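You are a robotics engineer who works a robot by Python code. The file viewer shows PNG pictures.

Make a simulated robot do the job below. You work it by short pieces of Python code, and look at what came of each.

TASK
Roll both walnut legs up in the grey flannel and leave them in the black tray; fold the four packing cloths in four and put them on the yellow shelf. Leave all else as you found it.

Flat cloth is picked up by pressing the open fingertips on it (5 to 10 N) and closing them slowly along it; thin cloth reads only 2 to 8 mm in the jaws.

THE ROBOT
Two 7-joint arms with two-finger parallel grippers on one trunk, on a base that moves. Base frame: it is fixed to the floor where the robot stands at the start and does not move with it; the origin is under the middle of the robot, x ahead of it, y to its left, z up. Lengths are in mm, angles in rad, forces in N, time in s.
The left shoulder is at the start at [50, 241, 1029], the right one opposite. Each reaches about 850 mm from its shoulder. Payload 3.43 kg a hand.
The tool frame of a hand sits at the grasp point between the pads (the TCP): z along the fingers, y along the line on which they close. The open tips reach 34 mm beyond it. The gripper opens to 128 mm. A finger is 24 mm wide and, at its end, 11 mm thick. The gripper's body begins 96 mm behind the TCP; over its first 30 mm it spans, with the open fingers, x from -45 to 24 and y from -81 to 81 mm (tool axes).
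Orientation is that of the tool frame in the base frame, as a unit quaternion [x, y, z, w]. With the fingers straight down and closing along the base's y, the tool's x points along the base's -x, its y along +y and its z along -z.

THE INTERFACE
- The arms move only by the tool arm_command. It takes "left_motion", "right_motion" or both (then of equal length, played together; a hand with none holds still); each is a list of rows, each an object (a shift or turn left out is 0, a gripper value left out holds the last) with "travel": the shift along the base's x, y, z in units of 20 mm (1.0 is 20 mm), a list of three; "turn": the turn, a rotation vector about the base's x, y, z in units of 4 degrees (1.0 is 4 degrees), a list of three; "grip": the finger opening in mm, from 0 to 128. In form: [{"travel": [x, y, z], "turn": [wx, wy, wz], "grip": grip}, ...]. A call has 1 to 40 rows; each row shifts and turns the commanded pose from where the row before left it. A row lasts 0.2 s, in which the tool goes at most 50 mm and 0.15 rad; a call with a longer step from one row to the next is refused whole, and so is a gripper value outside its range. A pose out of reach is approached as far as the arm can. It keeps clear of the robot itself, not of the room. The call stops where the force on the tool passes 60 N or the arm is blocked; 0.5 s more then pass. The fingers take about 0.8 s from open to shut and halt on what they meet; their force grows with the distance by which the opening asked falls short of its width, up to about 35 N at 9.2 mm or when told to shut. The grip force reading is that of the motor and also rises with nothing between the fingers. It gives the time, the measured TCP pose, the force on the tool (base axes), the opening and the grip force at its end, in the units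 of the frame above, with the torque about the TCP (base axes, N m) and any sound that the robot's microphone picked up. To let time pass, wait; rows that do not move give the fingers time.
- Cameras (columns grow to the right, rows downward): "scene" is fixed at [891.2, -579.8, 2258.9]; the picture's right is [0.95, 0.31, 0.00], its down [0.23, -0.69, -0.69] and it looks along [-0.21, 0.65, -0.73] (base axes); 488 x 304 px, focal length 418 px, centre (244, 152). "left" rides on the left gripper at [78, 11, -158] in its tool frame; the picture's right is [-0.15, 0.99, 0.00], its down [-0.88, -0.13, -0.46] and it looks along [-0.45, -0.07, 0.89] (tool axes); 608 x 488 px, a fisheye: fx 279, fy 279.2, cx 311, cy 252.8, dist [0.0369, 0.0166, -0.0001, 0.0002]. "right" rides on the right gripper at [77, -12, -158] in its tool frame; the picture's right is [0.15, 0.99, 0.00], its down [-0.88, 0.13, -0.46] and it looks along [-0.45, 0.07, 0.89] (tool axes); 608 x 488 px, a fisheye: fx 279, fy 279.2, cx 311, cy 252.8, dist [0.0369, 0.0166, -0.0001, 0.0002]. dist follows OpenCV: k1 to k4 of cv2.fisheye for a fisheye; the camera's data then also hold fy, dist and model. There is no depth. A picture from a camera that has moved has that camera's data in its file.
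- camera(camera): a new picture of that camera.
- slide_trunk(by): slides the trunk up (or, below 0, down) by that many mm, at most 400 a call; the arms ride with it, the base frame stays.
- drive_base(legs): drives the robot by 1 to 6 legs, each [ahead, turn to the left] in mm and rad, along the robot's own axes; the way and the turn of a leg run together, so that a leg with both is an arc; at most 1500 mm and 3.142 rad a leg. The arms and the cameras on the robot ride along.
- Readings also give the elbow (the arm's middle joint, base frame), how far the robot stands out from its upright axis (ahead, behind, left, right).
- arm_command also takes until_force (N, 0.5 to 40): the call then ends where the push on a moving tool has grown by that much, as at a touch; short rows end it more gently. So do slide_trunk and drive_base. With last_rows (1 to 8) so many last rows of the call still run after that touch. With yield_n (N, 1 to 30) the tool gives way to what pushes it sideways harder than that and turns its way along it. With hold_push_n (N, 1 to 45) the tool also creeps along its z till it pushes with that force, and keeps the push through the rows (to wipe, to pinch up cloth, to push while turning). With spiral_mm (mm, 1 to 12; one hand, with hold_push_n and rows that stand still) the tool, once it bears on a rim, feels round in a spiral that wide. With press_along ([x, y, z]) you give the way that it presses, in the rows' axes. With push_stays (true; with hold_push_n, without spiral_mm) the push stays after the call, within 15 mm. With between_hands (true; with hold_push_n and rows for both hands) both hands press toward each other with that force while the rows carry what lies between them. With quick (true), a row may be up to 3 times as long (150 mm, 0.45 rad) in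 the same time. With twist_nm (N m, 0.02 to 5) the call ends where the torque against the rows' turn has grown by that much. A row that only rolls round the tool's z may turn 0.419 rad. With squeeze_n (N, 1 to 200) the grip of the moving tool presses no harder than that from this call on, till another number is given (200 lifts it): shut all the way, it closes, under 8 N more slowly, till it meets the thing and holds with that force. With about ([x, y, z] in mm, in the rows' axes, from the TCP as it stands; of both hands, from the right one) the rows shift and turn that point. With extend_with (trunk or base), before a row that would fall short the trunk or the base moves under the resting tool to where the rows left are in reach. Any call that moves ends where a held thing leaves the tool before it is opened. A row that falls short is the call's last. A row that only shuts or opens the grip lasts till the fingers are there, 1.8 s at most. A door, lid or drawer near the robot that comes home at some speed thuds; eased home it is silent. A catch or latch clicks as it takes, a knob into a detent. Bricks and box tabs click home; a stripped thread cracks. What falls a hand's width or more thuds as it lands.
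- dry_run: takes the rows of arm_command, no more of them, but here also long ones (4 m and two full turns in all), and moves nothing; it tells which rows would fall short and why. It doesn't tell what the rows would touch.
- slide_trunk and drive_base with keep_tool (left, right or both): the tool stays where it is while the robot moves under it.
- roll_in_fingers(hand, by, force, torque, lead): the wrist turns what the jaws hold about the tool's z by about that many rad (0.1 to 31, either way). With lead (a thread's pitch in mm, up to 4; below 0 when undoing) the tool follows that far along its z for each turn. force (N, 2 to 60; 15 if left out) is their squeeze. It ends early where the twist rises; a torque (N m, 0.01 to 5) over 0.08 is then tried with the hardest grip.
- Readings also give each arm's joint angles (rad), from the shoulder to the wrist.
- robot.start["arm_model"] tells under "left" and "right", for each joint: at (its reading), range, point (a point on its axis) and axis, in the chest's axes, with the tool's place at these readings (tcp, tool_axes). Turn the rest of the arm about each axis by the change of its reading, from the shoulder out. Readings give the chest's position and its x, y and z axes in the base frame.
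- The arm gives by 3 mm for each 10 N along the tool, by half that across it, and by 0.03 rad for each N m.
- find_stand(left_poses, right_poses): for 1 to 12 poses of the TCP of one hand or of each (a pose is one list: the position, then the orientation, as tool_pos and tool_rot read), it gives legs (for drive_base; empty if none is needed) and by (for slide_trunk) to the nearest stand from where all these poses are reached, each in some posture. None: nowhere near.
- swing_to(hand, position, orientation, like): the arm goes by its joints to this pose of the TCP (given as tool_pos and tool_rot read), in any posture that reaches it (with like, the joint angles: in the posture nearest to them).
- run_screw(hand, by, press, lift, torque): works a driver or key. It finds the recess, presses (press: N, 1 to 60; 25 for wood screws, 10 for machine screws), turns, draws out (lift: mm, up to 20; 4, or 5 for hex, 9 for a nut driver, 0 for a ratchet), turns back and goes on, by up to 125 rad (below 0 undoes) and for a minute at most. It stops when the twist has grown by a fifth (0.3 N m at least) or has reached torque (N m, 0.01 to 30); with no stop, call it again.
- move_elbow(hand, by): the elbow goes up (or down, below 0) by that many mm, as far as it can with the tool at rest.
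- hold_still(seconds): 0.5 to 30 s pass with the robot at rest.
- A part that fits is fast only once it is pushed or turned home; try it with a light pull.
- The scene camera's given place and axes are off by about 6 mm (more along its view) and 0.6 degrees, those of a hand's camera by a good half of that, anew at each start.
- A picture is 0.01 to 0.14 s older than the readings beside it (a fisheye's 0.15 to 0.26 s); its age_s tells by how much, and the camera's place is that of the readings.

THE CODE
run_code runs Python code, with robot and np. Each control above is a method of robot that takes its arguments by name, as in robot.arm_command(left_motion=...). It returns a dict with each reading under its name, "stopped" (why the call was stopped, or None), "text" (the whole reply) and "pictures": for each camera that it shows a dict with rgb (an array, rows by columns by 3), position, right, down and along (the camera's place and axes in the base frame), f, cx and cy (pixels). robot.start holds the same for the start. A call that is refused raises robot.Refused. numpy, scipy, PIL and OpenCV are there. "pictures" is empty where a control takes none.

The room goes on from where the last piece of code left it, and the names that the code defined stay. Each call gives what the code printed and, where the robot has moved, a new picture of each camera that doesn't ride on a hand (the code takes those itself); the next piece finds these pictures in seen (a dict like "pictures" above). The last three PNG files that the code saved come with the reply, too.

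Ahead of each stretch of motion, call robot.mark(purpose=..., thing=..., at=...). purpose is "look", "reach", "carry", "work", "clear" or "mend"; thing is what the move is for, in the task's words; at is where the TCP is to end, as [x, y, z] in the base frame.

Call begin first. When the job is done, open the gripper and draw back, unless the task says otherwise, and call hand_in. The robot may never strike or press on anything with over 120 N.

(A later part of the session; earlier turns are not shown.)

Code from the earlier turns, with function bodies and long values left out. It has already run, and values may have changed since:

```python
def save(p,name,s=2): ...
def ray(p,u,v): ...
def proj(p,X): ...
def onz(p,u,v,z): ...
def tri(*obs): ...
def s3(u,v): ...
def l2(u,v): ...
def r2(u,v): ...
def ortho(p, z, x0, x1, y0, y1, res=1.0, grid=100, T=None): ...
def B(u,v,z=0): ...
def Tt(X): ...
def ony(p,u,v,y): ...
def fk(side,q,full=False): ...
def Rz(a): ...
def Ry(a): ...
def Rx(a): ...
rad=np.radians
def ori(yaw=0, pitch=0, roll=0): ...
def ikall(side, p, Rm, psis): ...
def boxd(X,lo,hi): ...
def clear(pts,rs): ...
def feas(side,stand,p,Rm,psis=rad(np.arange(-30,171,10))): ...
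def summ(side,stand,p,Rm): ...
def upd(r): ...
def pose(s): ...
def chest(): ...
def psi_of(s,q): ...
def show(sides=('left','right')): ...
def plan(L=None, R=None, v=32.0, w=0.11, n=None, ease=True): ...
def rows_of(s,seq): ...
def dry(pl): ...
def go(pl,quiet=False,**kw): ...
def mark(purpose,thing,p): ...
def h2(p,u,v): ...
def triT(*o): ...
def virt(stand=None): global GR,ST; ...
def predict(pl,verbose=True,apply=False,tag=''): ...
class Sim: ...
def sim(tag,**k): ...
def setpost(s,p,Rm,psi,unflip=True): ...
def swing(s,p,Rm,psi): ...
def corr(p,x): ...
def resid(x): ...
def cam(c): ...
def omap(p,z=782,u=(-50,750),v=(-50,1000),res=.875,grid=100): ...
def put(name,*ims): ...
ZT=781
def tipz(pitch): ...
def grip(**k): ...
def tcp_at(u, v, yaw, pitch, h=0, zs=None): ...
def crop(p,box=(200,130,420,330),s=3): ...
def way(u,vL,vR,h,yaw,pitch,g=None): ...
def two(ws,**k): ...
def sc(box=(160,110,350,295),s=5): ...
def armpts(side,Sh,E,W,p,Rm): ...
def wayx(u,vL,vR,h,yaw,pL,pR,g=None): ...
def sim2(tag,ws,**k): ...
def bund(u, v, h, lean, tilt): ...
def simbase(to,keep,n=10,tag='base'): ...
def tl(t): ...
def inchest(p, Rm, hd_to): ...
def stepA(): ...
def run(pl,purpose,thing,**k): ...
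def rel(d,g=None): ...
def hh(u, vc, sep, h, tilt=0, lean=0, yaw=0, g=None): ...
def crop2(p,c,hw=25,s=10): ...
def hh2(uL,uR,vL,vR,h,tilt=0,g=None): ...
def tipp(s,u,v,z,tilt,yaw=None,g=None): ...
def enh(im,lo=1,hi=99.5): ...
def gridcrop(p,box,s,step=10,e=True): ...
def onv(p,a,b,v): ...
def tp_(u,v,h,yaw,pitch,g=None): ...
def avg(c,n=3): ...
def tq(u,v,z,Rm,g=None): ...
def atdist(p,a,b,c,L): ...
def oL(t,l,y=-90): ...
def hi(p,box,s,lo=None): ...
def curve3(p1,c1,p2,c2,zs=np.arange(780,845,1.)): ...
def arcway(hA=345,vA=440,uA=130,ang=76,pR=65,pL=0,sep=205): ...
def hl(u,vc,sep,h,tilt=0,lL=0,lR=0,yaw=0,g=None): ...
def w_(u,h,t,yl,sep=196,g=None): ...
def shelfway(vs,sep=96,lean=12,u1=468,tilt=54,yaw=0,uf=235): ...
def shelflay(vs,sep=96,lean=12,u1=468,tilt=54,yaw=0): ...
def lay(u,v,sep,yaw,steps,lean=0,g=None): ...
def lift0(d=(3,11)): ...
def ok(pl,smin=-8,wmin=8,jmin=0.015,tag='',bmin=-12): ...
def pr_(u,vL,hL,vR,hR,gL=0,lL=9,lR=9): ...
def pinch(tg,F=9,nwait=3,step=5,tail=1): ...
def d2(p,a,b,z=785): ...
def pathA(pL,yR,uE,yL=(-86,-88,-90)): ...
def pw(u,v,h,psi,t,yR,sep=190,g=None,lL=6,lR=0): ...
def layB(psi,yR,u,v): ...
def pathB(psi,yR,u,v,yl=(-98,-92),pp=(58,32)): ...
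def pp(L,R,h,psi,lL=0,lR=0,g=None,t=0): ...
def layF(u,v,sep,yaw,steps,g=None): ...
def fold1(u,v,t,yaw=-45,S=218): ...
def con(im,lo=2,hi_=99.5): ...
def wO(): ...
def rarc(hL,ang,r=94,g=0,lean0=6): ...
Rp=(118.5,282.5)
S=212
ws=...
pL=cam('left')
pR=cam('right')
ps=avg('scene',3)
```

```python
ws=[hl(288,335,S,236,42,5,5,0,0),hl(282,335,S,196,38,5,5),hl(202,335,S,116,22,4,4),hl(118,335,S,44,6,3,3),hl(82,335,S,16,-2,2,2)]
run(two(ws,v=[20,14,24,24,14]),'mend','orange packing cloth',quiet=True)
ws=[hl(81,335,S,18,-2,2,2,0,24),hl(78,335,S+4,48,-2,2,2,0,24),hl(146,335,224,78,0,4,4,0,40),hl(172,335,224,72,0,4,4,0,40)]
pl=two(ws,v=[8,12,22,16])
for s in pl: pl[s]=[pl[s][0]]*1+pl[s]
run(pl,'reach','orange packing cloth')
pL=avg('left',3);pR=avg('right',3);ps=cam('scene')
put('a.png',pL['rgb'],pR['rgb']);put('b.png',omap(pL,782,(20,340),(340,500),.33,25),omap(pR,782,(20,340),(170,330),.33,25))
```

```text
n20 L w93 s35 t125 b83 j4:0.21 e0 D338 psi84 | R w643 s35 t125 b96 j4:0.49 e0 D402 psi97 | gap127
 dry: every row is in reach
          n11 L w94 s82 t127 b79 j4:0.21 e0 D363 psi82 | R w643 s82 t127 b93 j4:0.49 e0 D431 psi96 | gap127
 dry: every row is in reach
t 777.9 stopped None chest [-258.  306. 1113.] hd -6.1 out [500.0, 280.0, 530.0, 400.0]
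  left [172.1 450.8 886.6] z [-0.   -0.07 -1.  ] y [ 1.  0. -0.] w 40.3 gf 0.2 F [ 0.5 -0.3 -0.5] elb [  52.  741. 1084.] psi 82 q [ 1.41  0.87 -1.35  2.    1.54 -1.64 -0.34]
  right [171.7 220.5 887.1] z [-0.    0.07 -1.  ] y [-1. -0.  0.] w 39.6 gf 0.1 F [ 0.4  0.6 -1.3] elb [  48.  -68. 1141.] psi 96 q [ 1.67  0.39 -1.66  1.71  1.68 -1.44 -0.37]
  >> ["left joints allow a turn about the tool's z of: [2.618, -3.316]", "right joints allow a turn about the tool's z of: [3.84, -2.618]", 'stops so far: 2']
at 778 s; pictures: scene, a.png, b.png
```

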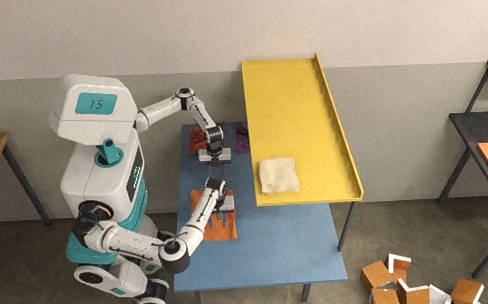

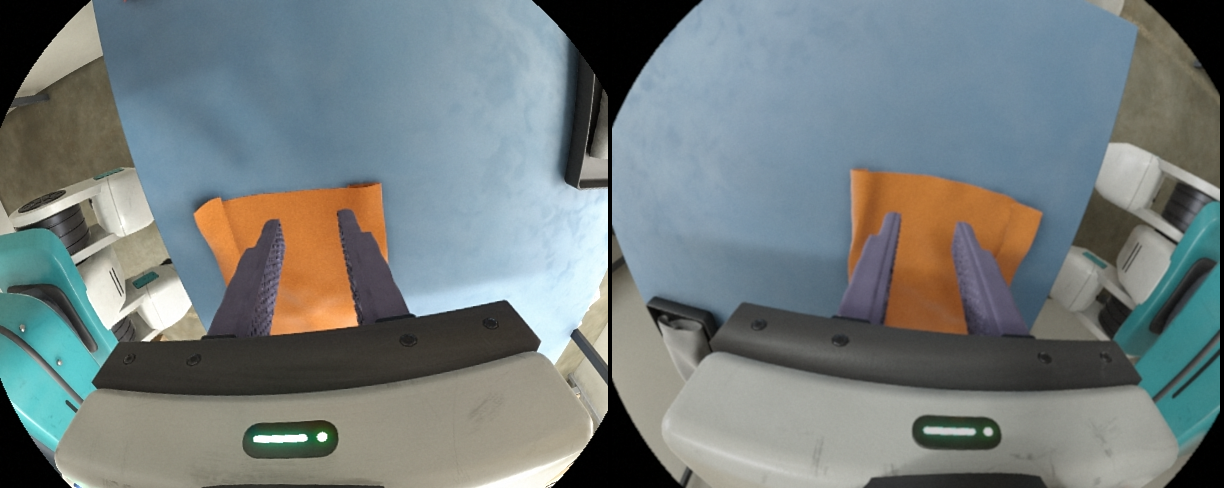

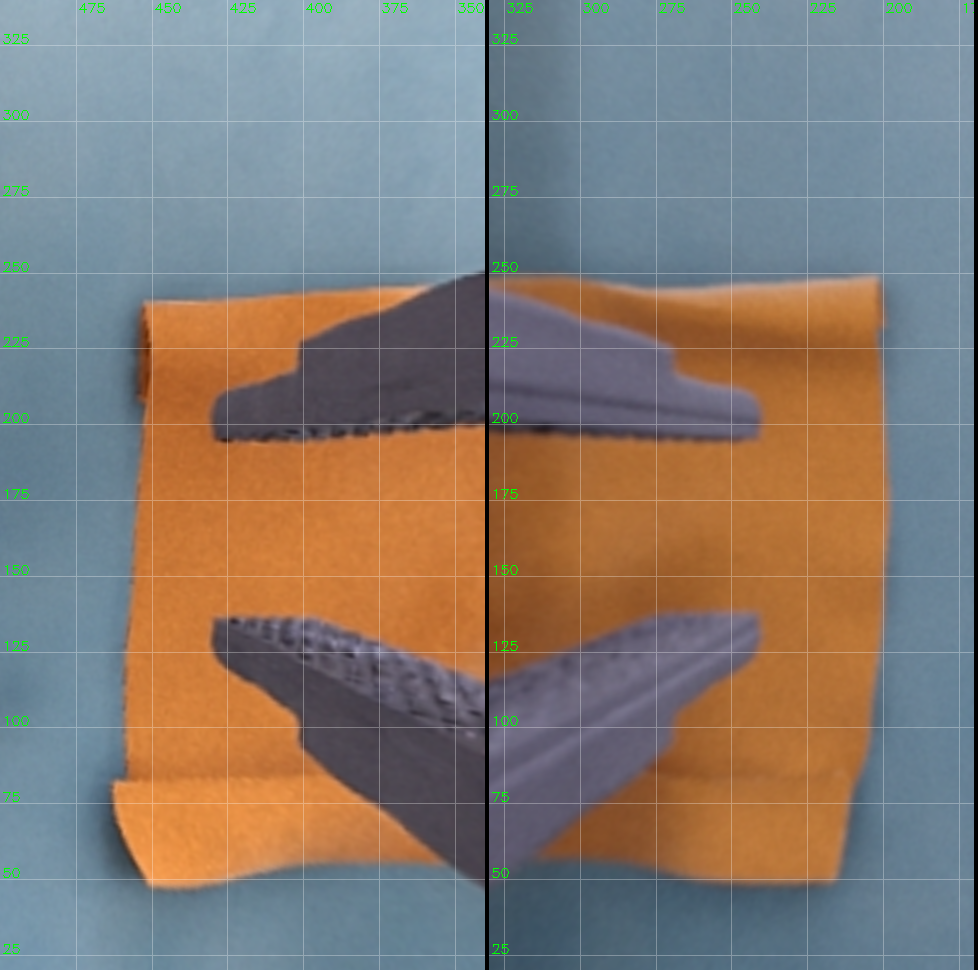

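```python
pL0,pR0=pL,pR
Lp,Rp=(157,437),(157.5,218)
run(two([pp(Lp,Rp,30,0,4,4,40),pp(Lp,Rp,11,0,4,4,40)],v=[16,9]),'reach','orange packing cloth',quiet=True)
t=pp(Lp,Rp,2,0,4,4)
pinch({'left':t[0][0],'right':t[1][0]},F=10)
pL=avg('left',3);pR=avg('right',3)
put('a.png',crop(pL,(170,120,470,340),2),crop(pR,(170,120,470,340),2));put('b.png',omap(pL,782,(20,300),(360,480),.25,25),omap(pR,782,(20,300),(180,300),.25,25))
```

```text
n7 L w105 s86 t122 b147 j6:0.38 e0 D360 psi83 | R w656 s86 t122 b101 j6:0.58 e0 D427 psi97 | gap145
 dry: every row is in reach
t 790.8 stopped None chest [-259.  306. 1113.] hd -6.1 out [490.0, 280.0, 520.0, 400.0]
  left [156.3 438.7 816.3] z [ 0.   -0.07 -1.  ] y [1. 0. 0.] w 4.3 gf 4.0 F [-0.1 -0.7  9.8] elb [  50.  736. 1051.] psi 83 q [ 1.27  0.84 -1.43  2.03  1.38 -1.52 -0.3 ]
  right [157.1 216.1 816.3] z [-0.    0.07 -1.  ] y [-1.   -0.01  0.  ] w 3.2 gf 4.9 F [-0.5 -0.5  9.1] elb [  45.  -75. 1101.] psi 95 q [ 1.54  0.41 -1.73  1.76  1.54 -1.34 -0.33]
  >> ["left joints allow a turn about the tool's z of: [2.618, -3.316]", "right joints allow a turn about the tool's z of: [3.316, -2.618]", 'stops so far: 2']
at 791 s; pictures: scene, a.png, b.png
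```

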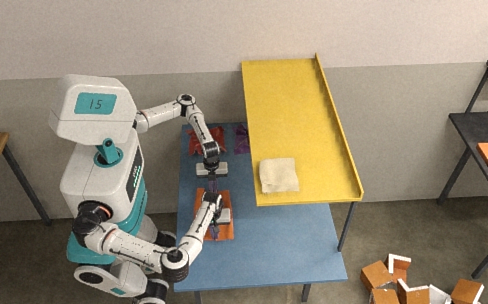

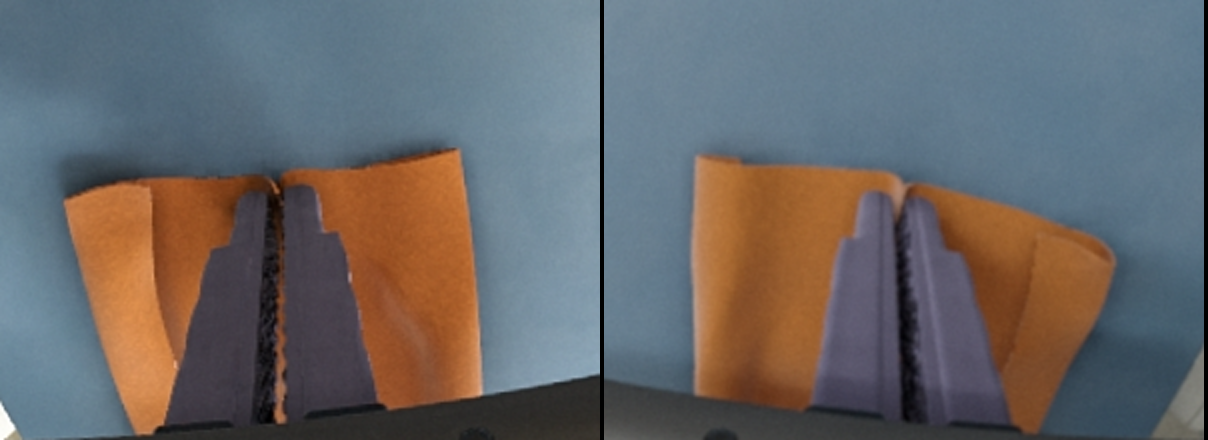

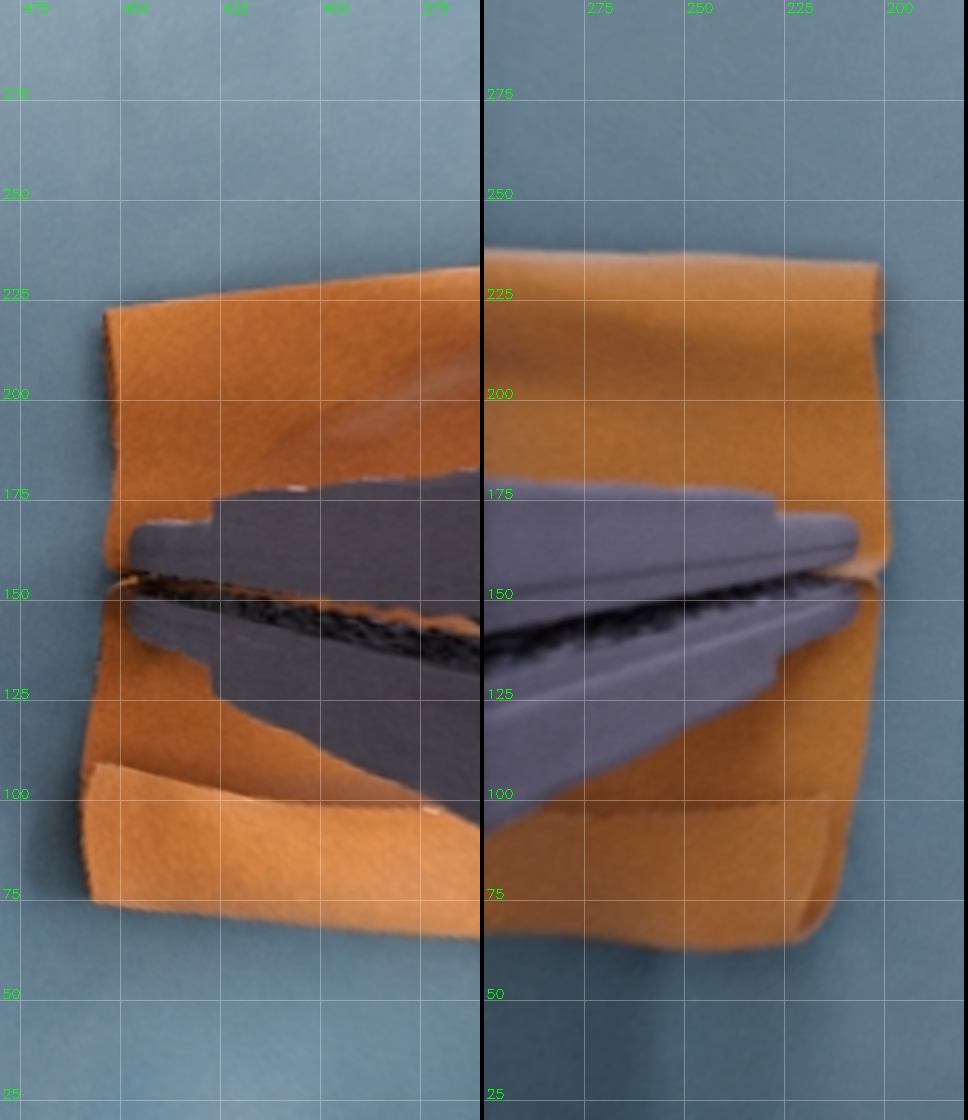

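```python
S=216
ws=lift0()+[hl(157,328,S,55,0,3,3,0,0),hl(162,327,S,125,3,2,2,0,0),hl(190,306,S,162,14,0,0,-22,0),hl(226,264,S,152,25,0,0,-43,0)]
run(two(ws,v=[3,6,14,20,22,20]),'work','orange packing cloth')
pL=avg('left',3);pR=avg('right',3);ps=avg('scene',3)
put('a.png',crop(pL,(220,140,400,280),3),crop(pR,(230,140,410,280),3));put('b.png',crop(ps,(190,170,270,250),12))
```

```text
n19 L w109 s-3 t114 b128 j6:0.25 e0 D423 psi78 | R w600 s89 t114 b82 j6:0.32 e0 D421 psi108 | gap111
 dry: every row is in reach
t 795.1 stopped None chest [-258.  306. 1113.] hd -6.1 out [570.0, 280.0, 480.0, 360.0]
  left [289.6 353.1 958.6] z [ 0.3  -0.29 -0.91] y [ 0.67 -0.62  0.42] w 1.8 gf 34.7 F [-0.9  0.4 -1.8] elb [  92.  684. 1095.] psi 77 q [ 1.48  0.65 -1.26  1.75  1.36 -1.44 -1.14]
  right [142.1 193.9 958.6] z [ 0.3  -0.29 -0.91] y [-0.66  0.62 -0.42] w 2.9 gf 3.7 F [-0.3  0.9 -0.7] elb [  42.  -34. 1218.] psi 108 q [ 1.93  0.28 -1.72  1.97  1.56 -1.69  0.74]
  >> ["left joints allow a turn about the tool's z of: [1.745, -4.189]", "right joints allow a turn about the tool's z of: [2.269, -3.665]", 'stops so far: 2']
at 795 s; pictures: scene, a.png, b.png
```

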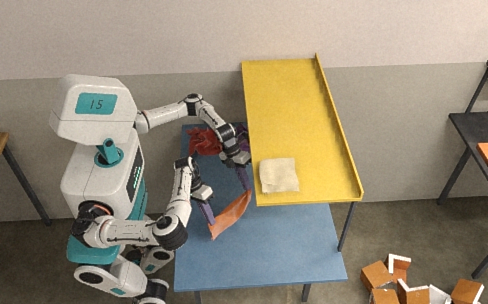

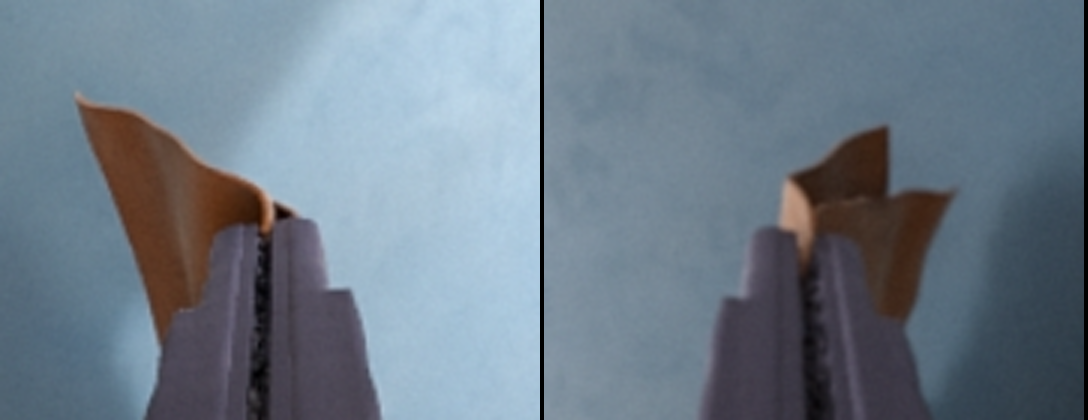

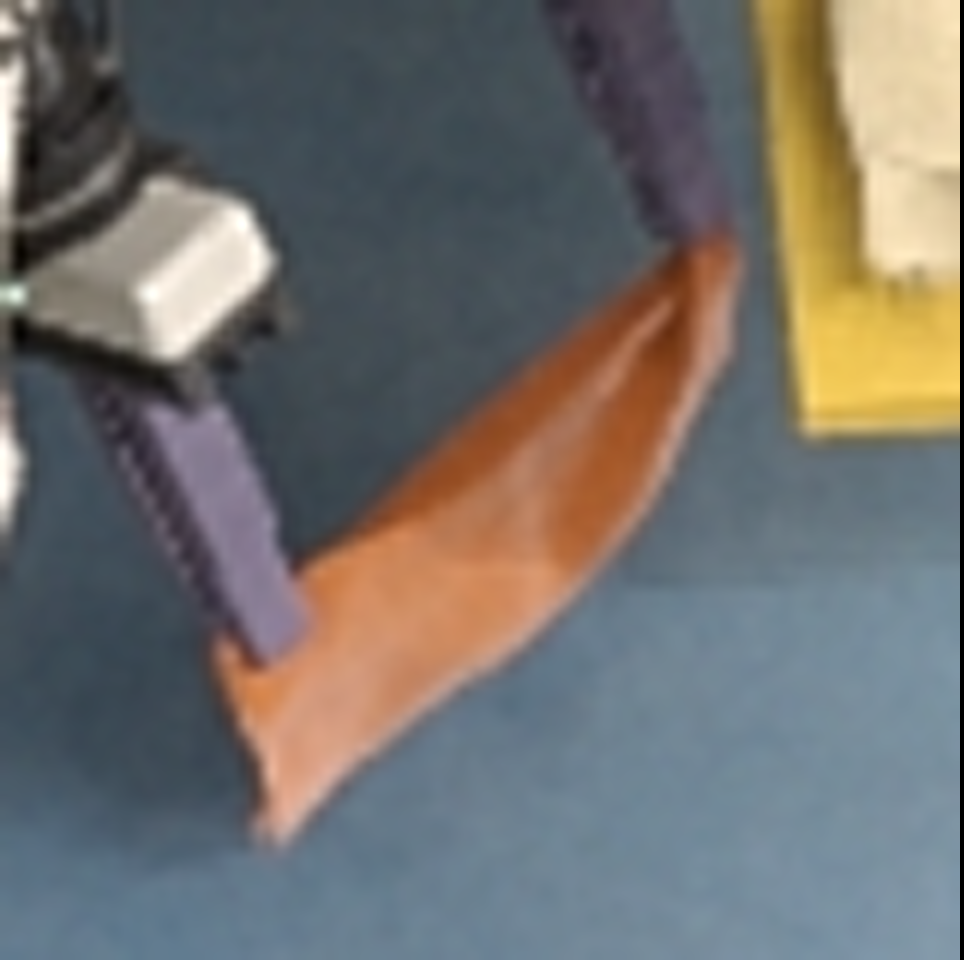

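```python
def inpair(X,c=(226,264),yaw=-43):
    d=np.array(X[:2])-c;return (Rz(-rad(yaw))[:2,:2]@d).round(1),round(X[2]-ZT,1)
for nm,o in dict(farR=((pR,344,182),(ps,213.3,240.4)),nearR=((pR,368,203.5),(ps,211.4,239.3))).items():
    X,e=triT(*o);print(nm,X,e,inpair(X))
for h in(30,40,50):print(h,inpair(Tt(onz(pL,246,171,ZT+h))),inpair(Tt(onz(pR,344,182,ZT+h))),inpair(Tt(onz(pR,368,203.5,ZT+h))))
put('a.png',pL['rgb'],pR['rgb'])
```

```text
farR [148.6 161.7 838.6] [4.5, 4.5] (array([  13.2, -127.6]), np.float64(57.6))
nearR [144.  192.5 803.5] [0.8, 0.8] (array([ -11.2, -108.2]), np.float64(22.5))
30 (array([-17.9, 144. ]), np.float64(30.0)) (array([  19.5, -126.3]), np.float64(30.0)) (array([ -12.3, -109.3]), np.float64(30.0))
40 (array([-19.7, 145.4]), np.float64(40.0)) (array([  16.7, -128.4]), np.float64(40.0)) (array([ -14.2, -111.9]), np.float64(40.0))
50 (array([-21.5, 146.8]), np.float64(50.0)) (array([  13.8, -130.4]), np.float64(50.0)) (array([ -16. , -114.6]), np.float64(50.0))
at 795 s; pictures: a.png
```

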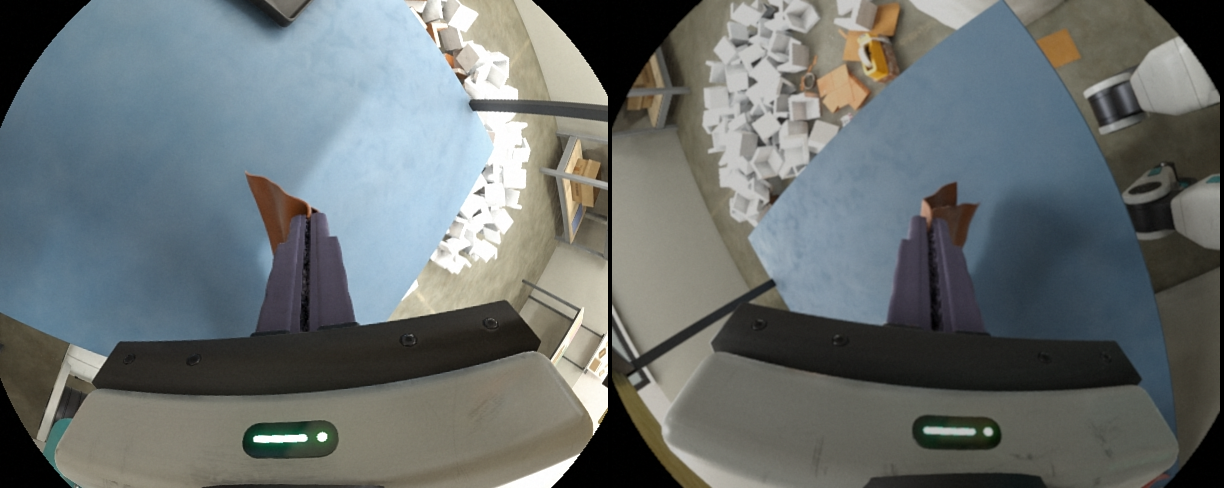

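```python
ws=lay(232,258,S,-45,[(2,136,26),(18,114,27),(62,62,28),(108,22,28),(122,12,28)])
run(two(ws,v=[14,14,22,20,10]),'work','orange packing cloth',quiet=True)
ws=lay(232,258,S,-45,[(122,14,28),(126,46,20)],g=22)+[hl(170,322,172,80,6,5,4,-15,44),hl(184,306,122,62,0,9,2,46,46)]
run(two(ws,v=[8,14,24,24]),'reach','orange packing cloth')
ps=cam('scene');pL=avg('left',4);pR=avg('right',6)
put('a.png',pL['rgb'],pR['rgb']);put('b.png',con(omap(pR,783,(110,340),(150,400),.25,25)));put('c.png',omap(pL,786,(20,260),(220,470),.25,25))
```

```text
n13 L w64 s6 t80 b127 j4:0.37 e0 D426 psi84 | R w505 s129 t80 b11 j2:0.25 e0 D375 psi108 | gap112
 dry: every row is in reach
          n20 L w64 s83 t82 b113 j6:0.35 e0 D368 psi77 | R w505 s22 t82 b11 j2:0.25 e0 D508 psi95 | gap57
 dry: every row is in reach
t 803.4 stopped None chest [-258.  306. 1113.] hd -6.1 out [590.0, 280.0, 460.0, 320.0]
  left [136.5 352.5 877. ] z [ 0.12 -0.1  -0.99] y [0.69 0.72 0.01] w 46.8 gf 0.1 F [ 1.5  0.9 -0.6] elb [  92.  671. 1054.] psi 77 q [ 1.33  0.6  -1.32  2.12  1.33 -1.66  0.8 ]
  right [229.2 262.8 876.7] z [-0.03  0.02 -1.  ] y [-0.69 -0.72  0.  ] w 47.2 gf 0.1 F [ 1.1 -0.1 -0.7] elb [  72.    6. 1127.] psi 95 q [ 1.62  0.13 -1.64  1.3   1.67 -1.52 -1.32]
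  >> ["left joints allow a turn about the tool's z of: [3.84, -2.269]", "right joints allow a turn about the tool's z of: [4.363, -1.571]", 'stops so far: 2']
at 803 s; pictures: scene, a.png, b.png, c.png
```

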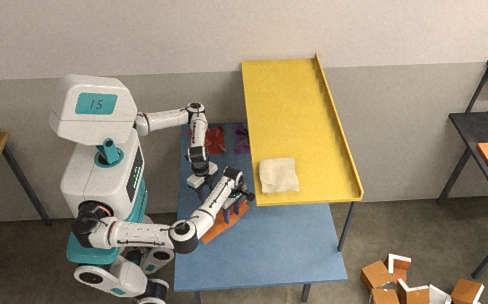

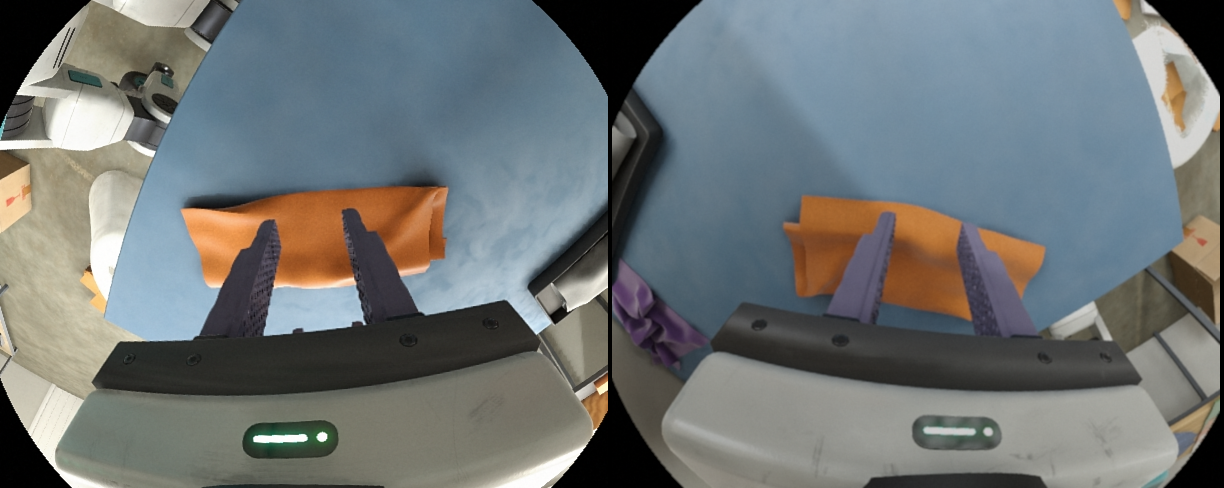

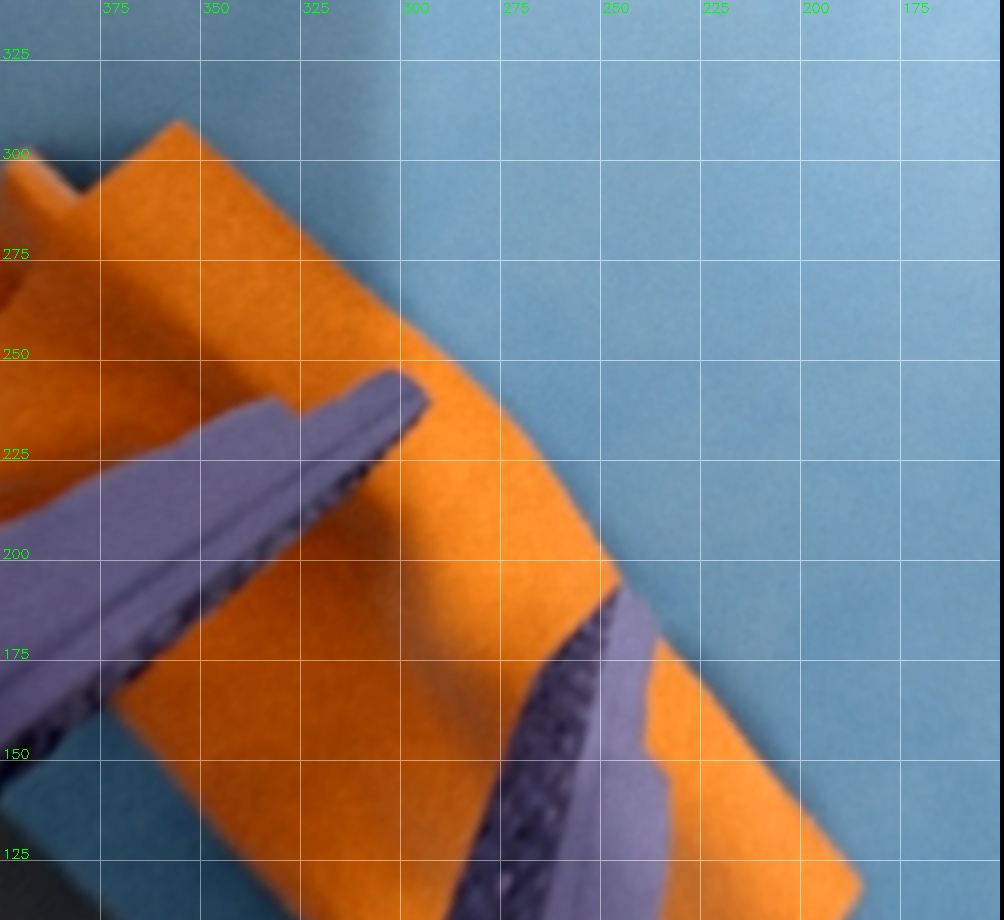

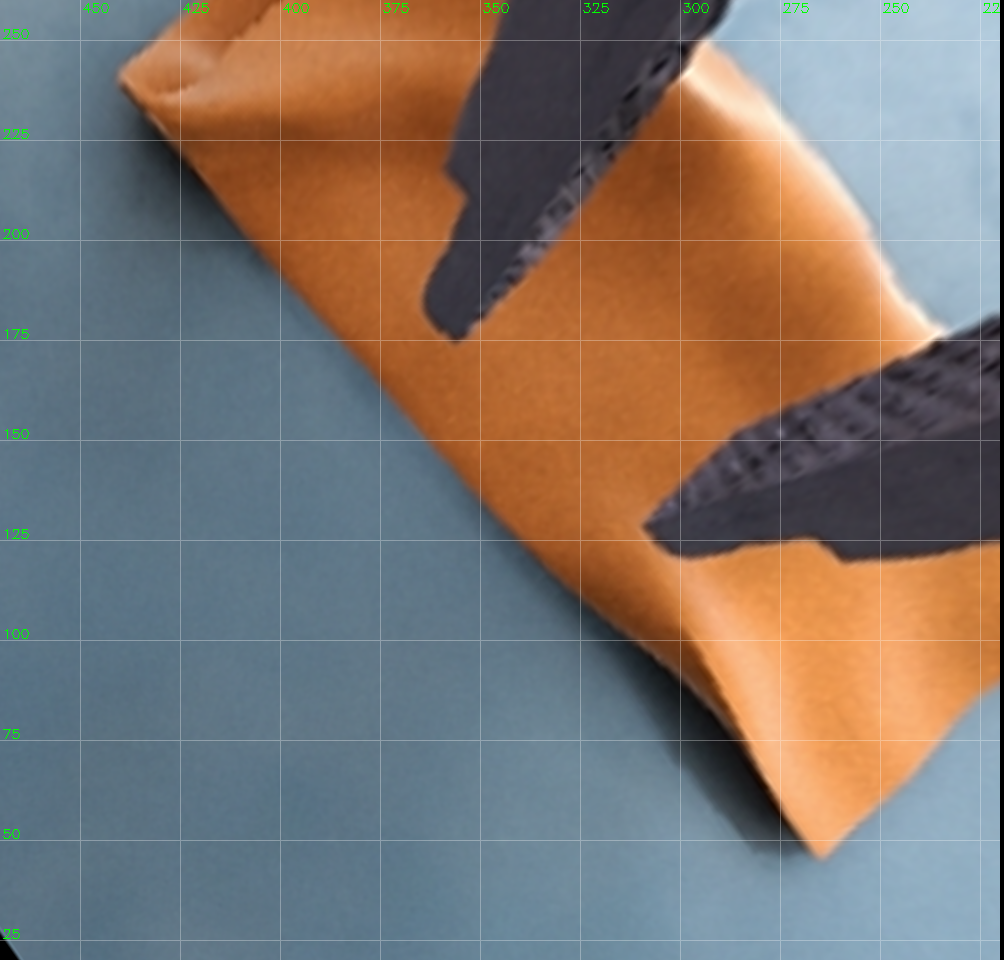

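```python
ws=[hl(168,326,160,72,3,5,3,-5,38),hl(152,343,212,50,5,3,3,-47,34)]
run(two(ws,v=[24,22]),'mend','orange packing cloth')
pL=avg('left',4);pR=avg('right',4)
put('a.png',crop(pL,(200,130,440,310),2.5),crop(pR,(200,130,440,310),2.5));put('b.png',omap(pL,786,(180,320),(340,470),.22,10),omap(pR,786,(20,160),(170,320),.22,10))
```

```text
n17 L w132 s37 t156 b118 j6:0.35 e0 D419 psi80 | R w558 s24 t156 b66 j4:0.49 e0 D505 psi99 | gap59
 dry: every row is in reach
t 807.2 stopped None chest [-258.  306. 1114.] hd -6.1 out [550.0, 280.0, 500.0, 350.0]
  left [228.7 418.4 865.3] z [ 0.02 -0.1  -1.  ] y [ 0.67 -0.73  0.08] w 33.8 gf 0.1 F [-0.4 -1.1 -2.3] elb [  78.  702. 1067.] psi 80 q [ 1.36  0.71 -1.34  1.76  1.46 -1.6  -1.27]
  right [ 70.9 272.  864.1] z [ 0.1  -0.03 -0.99] y [-0.68  0.73 -0.09] w 33.8 gf 0.1 F [ 1.  -0.4 -0.7] elb [  65.  -18. 1145.] psi 99 q [ 1.68  0.21 -1.72  2.03  1.52 -1.46  0.96]
  >> ["left joints allow a turn about the tool's z of: [1.745, -4.189]", "right joints allow a turn about the tool's z of: [2.094, -3.84]", 'stops so far: 2']
at 807 s; pictures: scene, a.png, b.png
```

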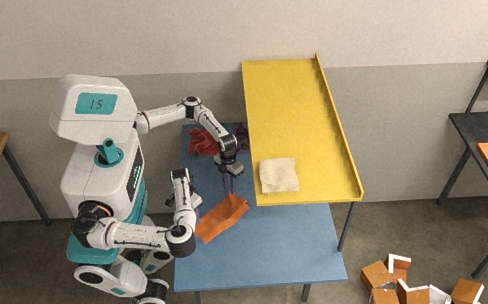

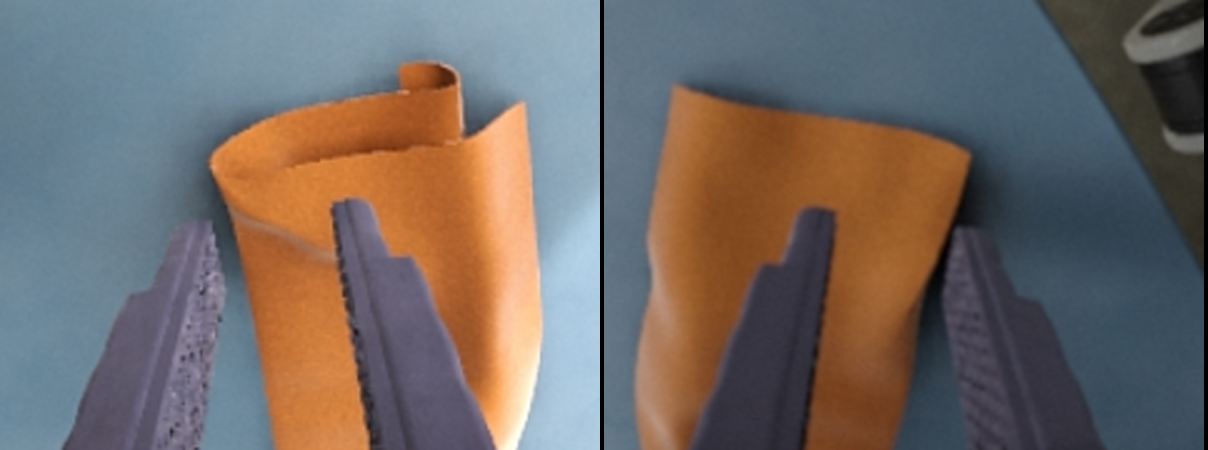

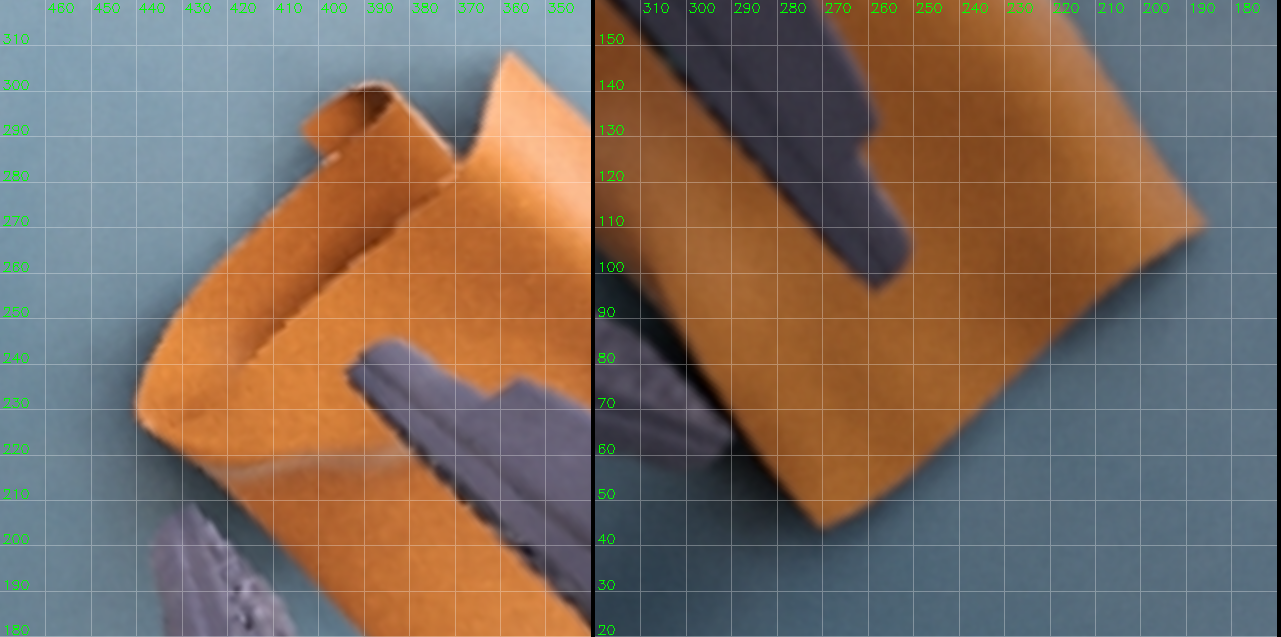

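```python
Lp,Rp=(216,410),(70,277.5)
def cr(h,g=None):
    a=pp(Lp,Rp,h,-46,3,3,g,5)[0];b=pp(Lp,Rp,h,-50,3,3,g,5)[1];return (a,b)
run(two([cr(28,34),cr(13,34)],v=[12,8]),'mend','orange packing cloth',quiet=True)
pL=cam('left');pR=cam('right');a=[crop(pL,(200,130,440,310),2.5),crop(pR,(200,130,440,310),2.5)]
t=cr(3)
pinch({'left':t[0][0],'right':t[1][0]},F=9)
pL=avg('left',3);pR=avg('right',3)
put('a.png',*a);put('b.png',crop(pL,(200,130,440,310),2.5),crop(pR,(200,130,440,310),2.5))
```

```text
n6 L w141 s42 t119 b134 j6:0.42 e0 D416 psi80 | R w549 s185 t119 b58 j4:0.49 e0 D362 psi99 | gap117
 dry: every row is in reach
t 821.8 stopped None chest [-260.  306. 1113.] hd -6.1 out [530.0, 280.0, 500.0, 340.0]
  left [214.8 412.7 816. ] z [ 0.03 -0.09 -1.  ] y [ 0.69 -0.72  0.09] w 4.7 gf 8.1 F [-0.4  0.7  8.9] elb [  73.  703. 1045.] psi 81 q [ 1.28  0.72 -1.4   1.8   1.37 -1.5  -1.21]
  right [ 66.2 279.2 816.1] z [ 0.1  -0.04 -0.99] y [-0.64  0.76 -0.09] w 6.5 gf 14.8 F [-2.3  0.8  9.4] elb [  70.   -4. 1120.] psi 99 q [ 1.61  0.16 -1.81  1.99  1.42 -1.4   1.04]
  >> ["left joints allow a turn about the tool's z of: [1.745, -4.363]", "right joints allow a turn about the tool's z of: [2.094, -4.014]", 'stops so far: 2']
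at 822 s; pictures: scene, a.png, b.png
```

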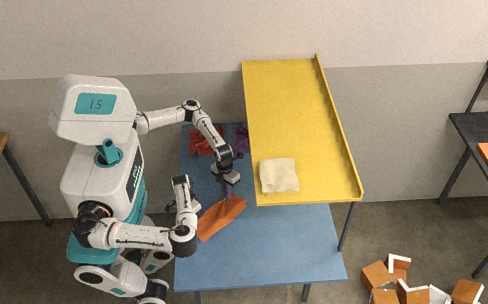

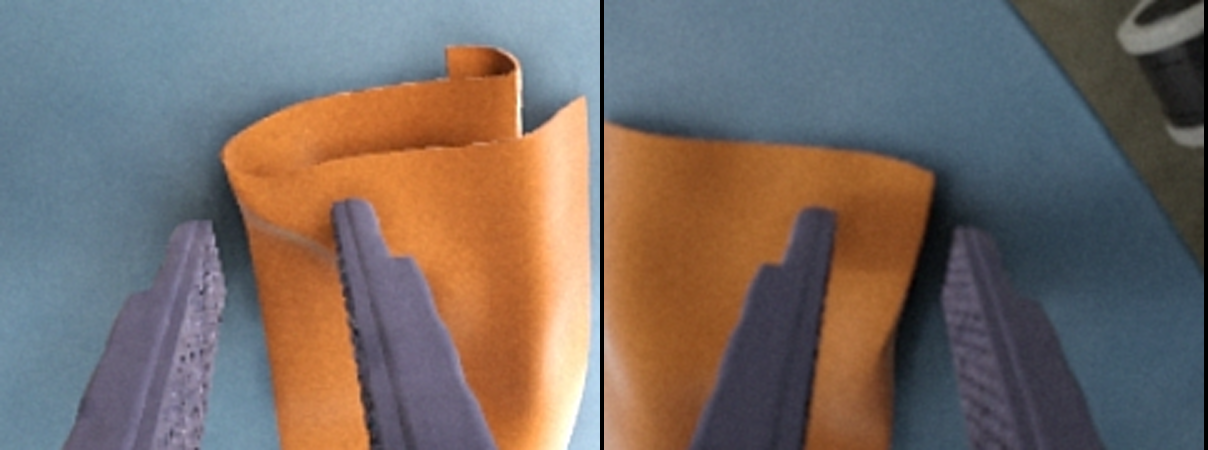

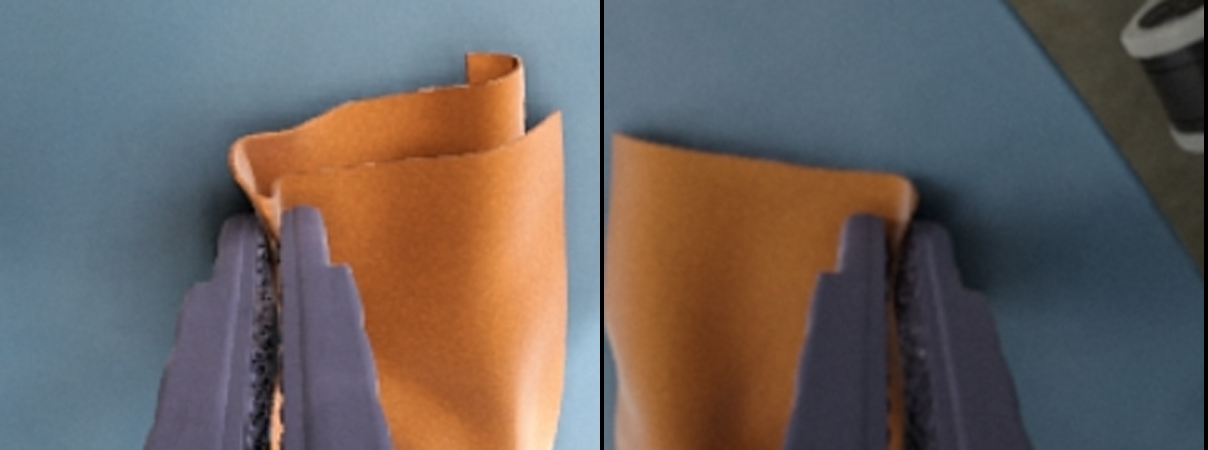

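```python
S=195
ws=lift0()+[hl(150,337,S,55,8,3,3,-47.5,0),hl(180,307,S,125,18,2,2,-46,0),hl(218,270,S,158,30,1,1,-45,0),hl(268,221,S,152,38,0,0,-45,0)]
run(two(ws,v=[3,6,14,20,20,18]),'mend','orange packing cloth')
pL=avg('left',3);pR=avg('right',3);ps=avg('scene',5)
put('a.png',gridcrop(pL,(200,130,400,280),3,20,False),gridcrop(pR,(240,130,440,280),3,20,False));put('b.png',gridcrop(ps,(200,180,280,260),12,5,False))
```

```text
n18 L w135 s7 t108 b123 j6:0.46 e0 D426 psi75 | R w548 s108 t108 b59 j6:0.26 e0 D381 psi114 | gap91
 dry: every row is in reach
t 825.8 stopped None chest [-258.  306. 1113.] hd -6.1 out [610.0, 280.0, 470.0, 350.0]
  left [322.5 304.8 954.5] z [ 0.43 -0.44 -0.79] y [ 0.56 -0.56  0.61] w 3.6 gf 4.2 F [ 1.5 -1.6 -1.6] elb [  95.  672. 1069.] psi 74 q [ 1.38  0.6  -1.23  1.73  1.19 -1.21 -1.15]
  right [184.7 165.3 955.4] z [ 0.44 -0.43 -0.79] y [-0.55  0.56 -0.62] w 2.5 gf 34.8 F [-2.1  2.9 -0.6] elb [  45.  -19. 1225.] psi 114 q [ 1.96  0.22 -1.85  1.94  1.38 -1.73  0.76]
  >> ["left joints allow a turn about the tool's z of: [1.92, -4.887]", "right joints allow a turn about the tool's z of: [2.269, -3.665]", 'stops so far: 2']
at 826 s; pictures: scene, a.png, b.png
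```

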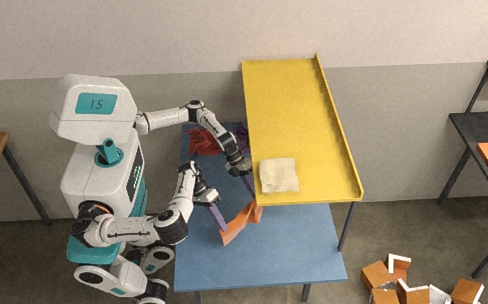

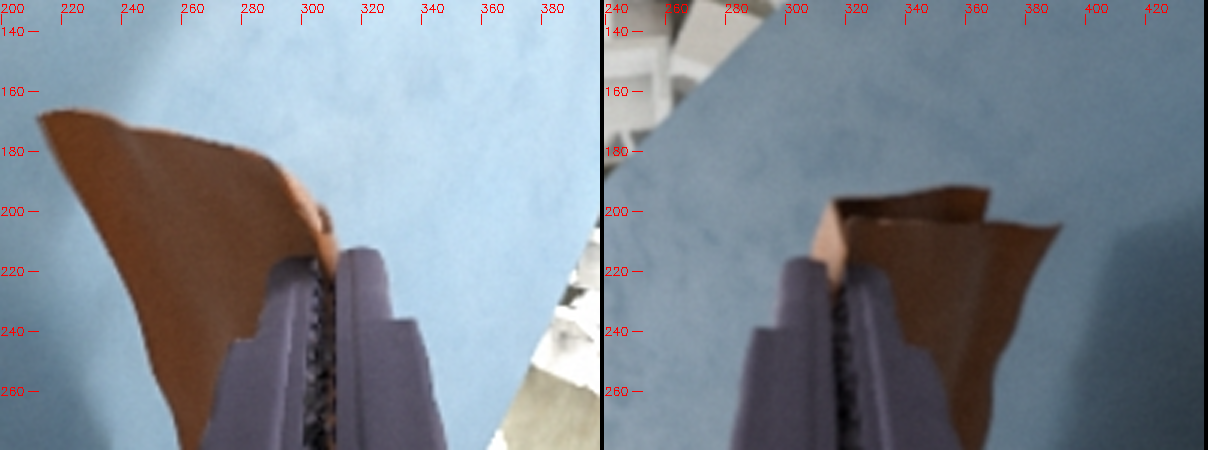

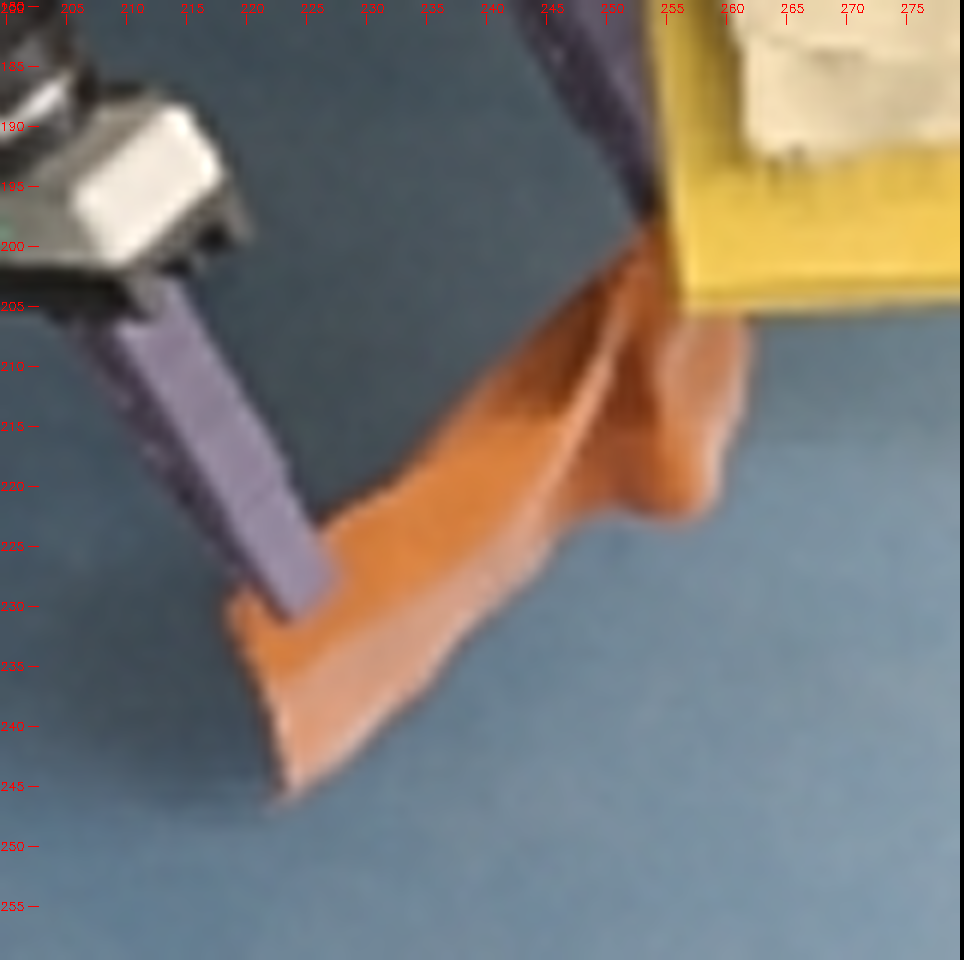

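```python
for nm,o in dict(farR=((pR,368,192.5),(ps,223.5,245.5)),nearR=((pR,392,205),(ps,221.8,246.5))).items():
    X,e=triT(*o);print(nm,X,e,inpair(X,(268,221),-45))
for h in(10,20,30,40,50,60):print(h,*[inpair(Tt(onz(p,x,y,ZT+h)),(268,221),-45)[0] for p,x,y in((pL,212,168),(pR,368,192.5),(pR,392,205))])
put('a.png',pL['rgb'],pR['rgb'])
```

```text
farR [189.8 134.6 843.8] [1.8, 1.8] (array([   5.8, -116.4]), np.float64(62.8))
nearR [185.  153.1 810. ] [1.3, 1.3] (array([ -10.7, -106.7]), np.float64(29.0))
10 [-21.  143.9] [  29.1 -105.3] [  -3.9 -100.4]
20 [-24.  144.9] [  24.5 -107.8] [  -7.3 -103.1]
30 [-27. 146.] [  20.  -110.2] [ -10.7 -105.7]
40 [-30.  147.1] [  15.5 -112.7] [ -14.1 -108.3]
50 [-32.9 148.1] [  11.  -115.1] [ -17.6 -110.9]
60 [-35.9 149.2] [   6.5 -117.6] [ -21.  -113.5]
at 826 s; pictures: a.png
```

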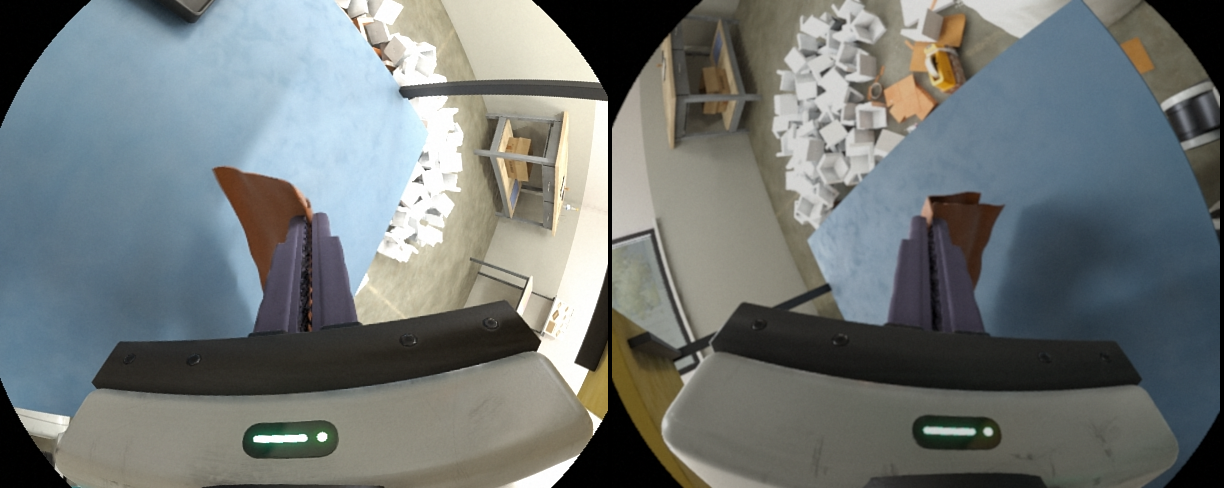

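```python
ws=lay(268,221,S,-45,[(2,128,38),(40,117,35),(82,104,32),(118,66,30),(154,24,28),(170,13,28)])
run(two(ws,v=[14,18,22,22,20,10]),'mend','orange packing cloth')
pL=avg('left',3);pR=avg('right',4);ps=avg('scene',5)
put('a.png',crop(pL,(260,110,480,330),2.7),crop(pR,(160,110,380,330),2.7));put('b.png',omap(ps,784,(20,360),(140,480),.4,50))
```

```text
n14 L w70 s32 t81 b123 j4:0.35 e0 D425 psi83 | R w501 s113 t81 b19 j2:0.25 e0 D384 psi107 | gap91
 dry: every row is in reach
t 829.6 stopped None chest [-258.  306. 1114.] hd -6.1 out [480.0, 280.0, 560.0, 300.0]
  left [205.  421.9 823.5] z [ 0.33 -0.34 -0.88] y [ 0.62 -0.62  0.47] w 3.6 gf 3.6 F [ 0.5  0.2 -1.6] elb [   4.  776. 1037.] psi 82 q [ 1.09  1.02 -1.32  2.16  1.06 -1.13 -1.09]
  right [ 67.9 284.1 823.9] z [ 0.33 -0.33 -0.88] y [-0.62  0.63 -0.47] w 2.5 gf 35.1 F [ 0.2  0.5 -1.4] elb [  74.   93. 1137.] psi 106 q [ 1.67 -0.15 -1.9   1.91  1.36 -1.66  1.19]
  >> ["left joints allow a turn about the tool's z of: [1.92, -5.061]", "right joints allow a turn about the tool's z of: [1.92, -4.189]", 'stops so far: 2']
at 830 s; pictures: scene, a.png, b.png
```

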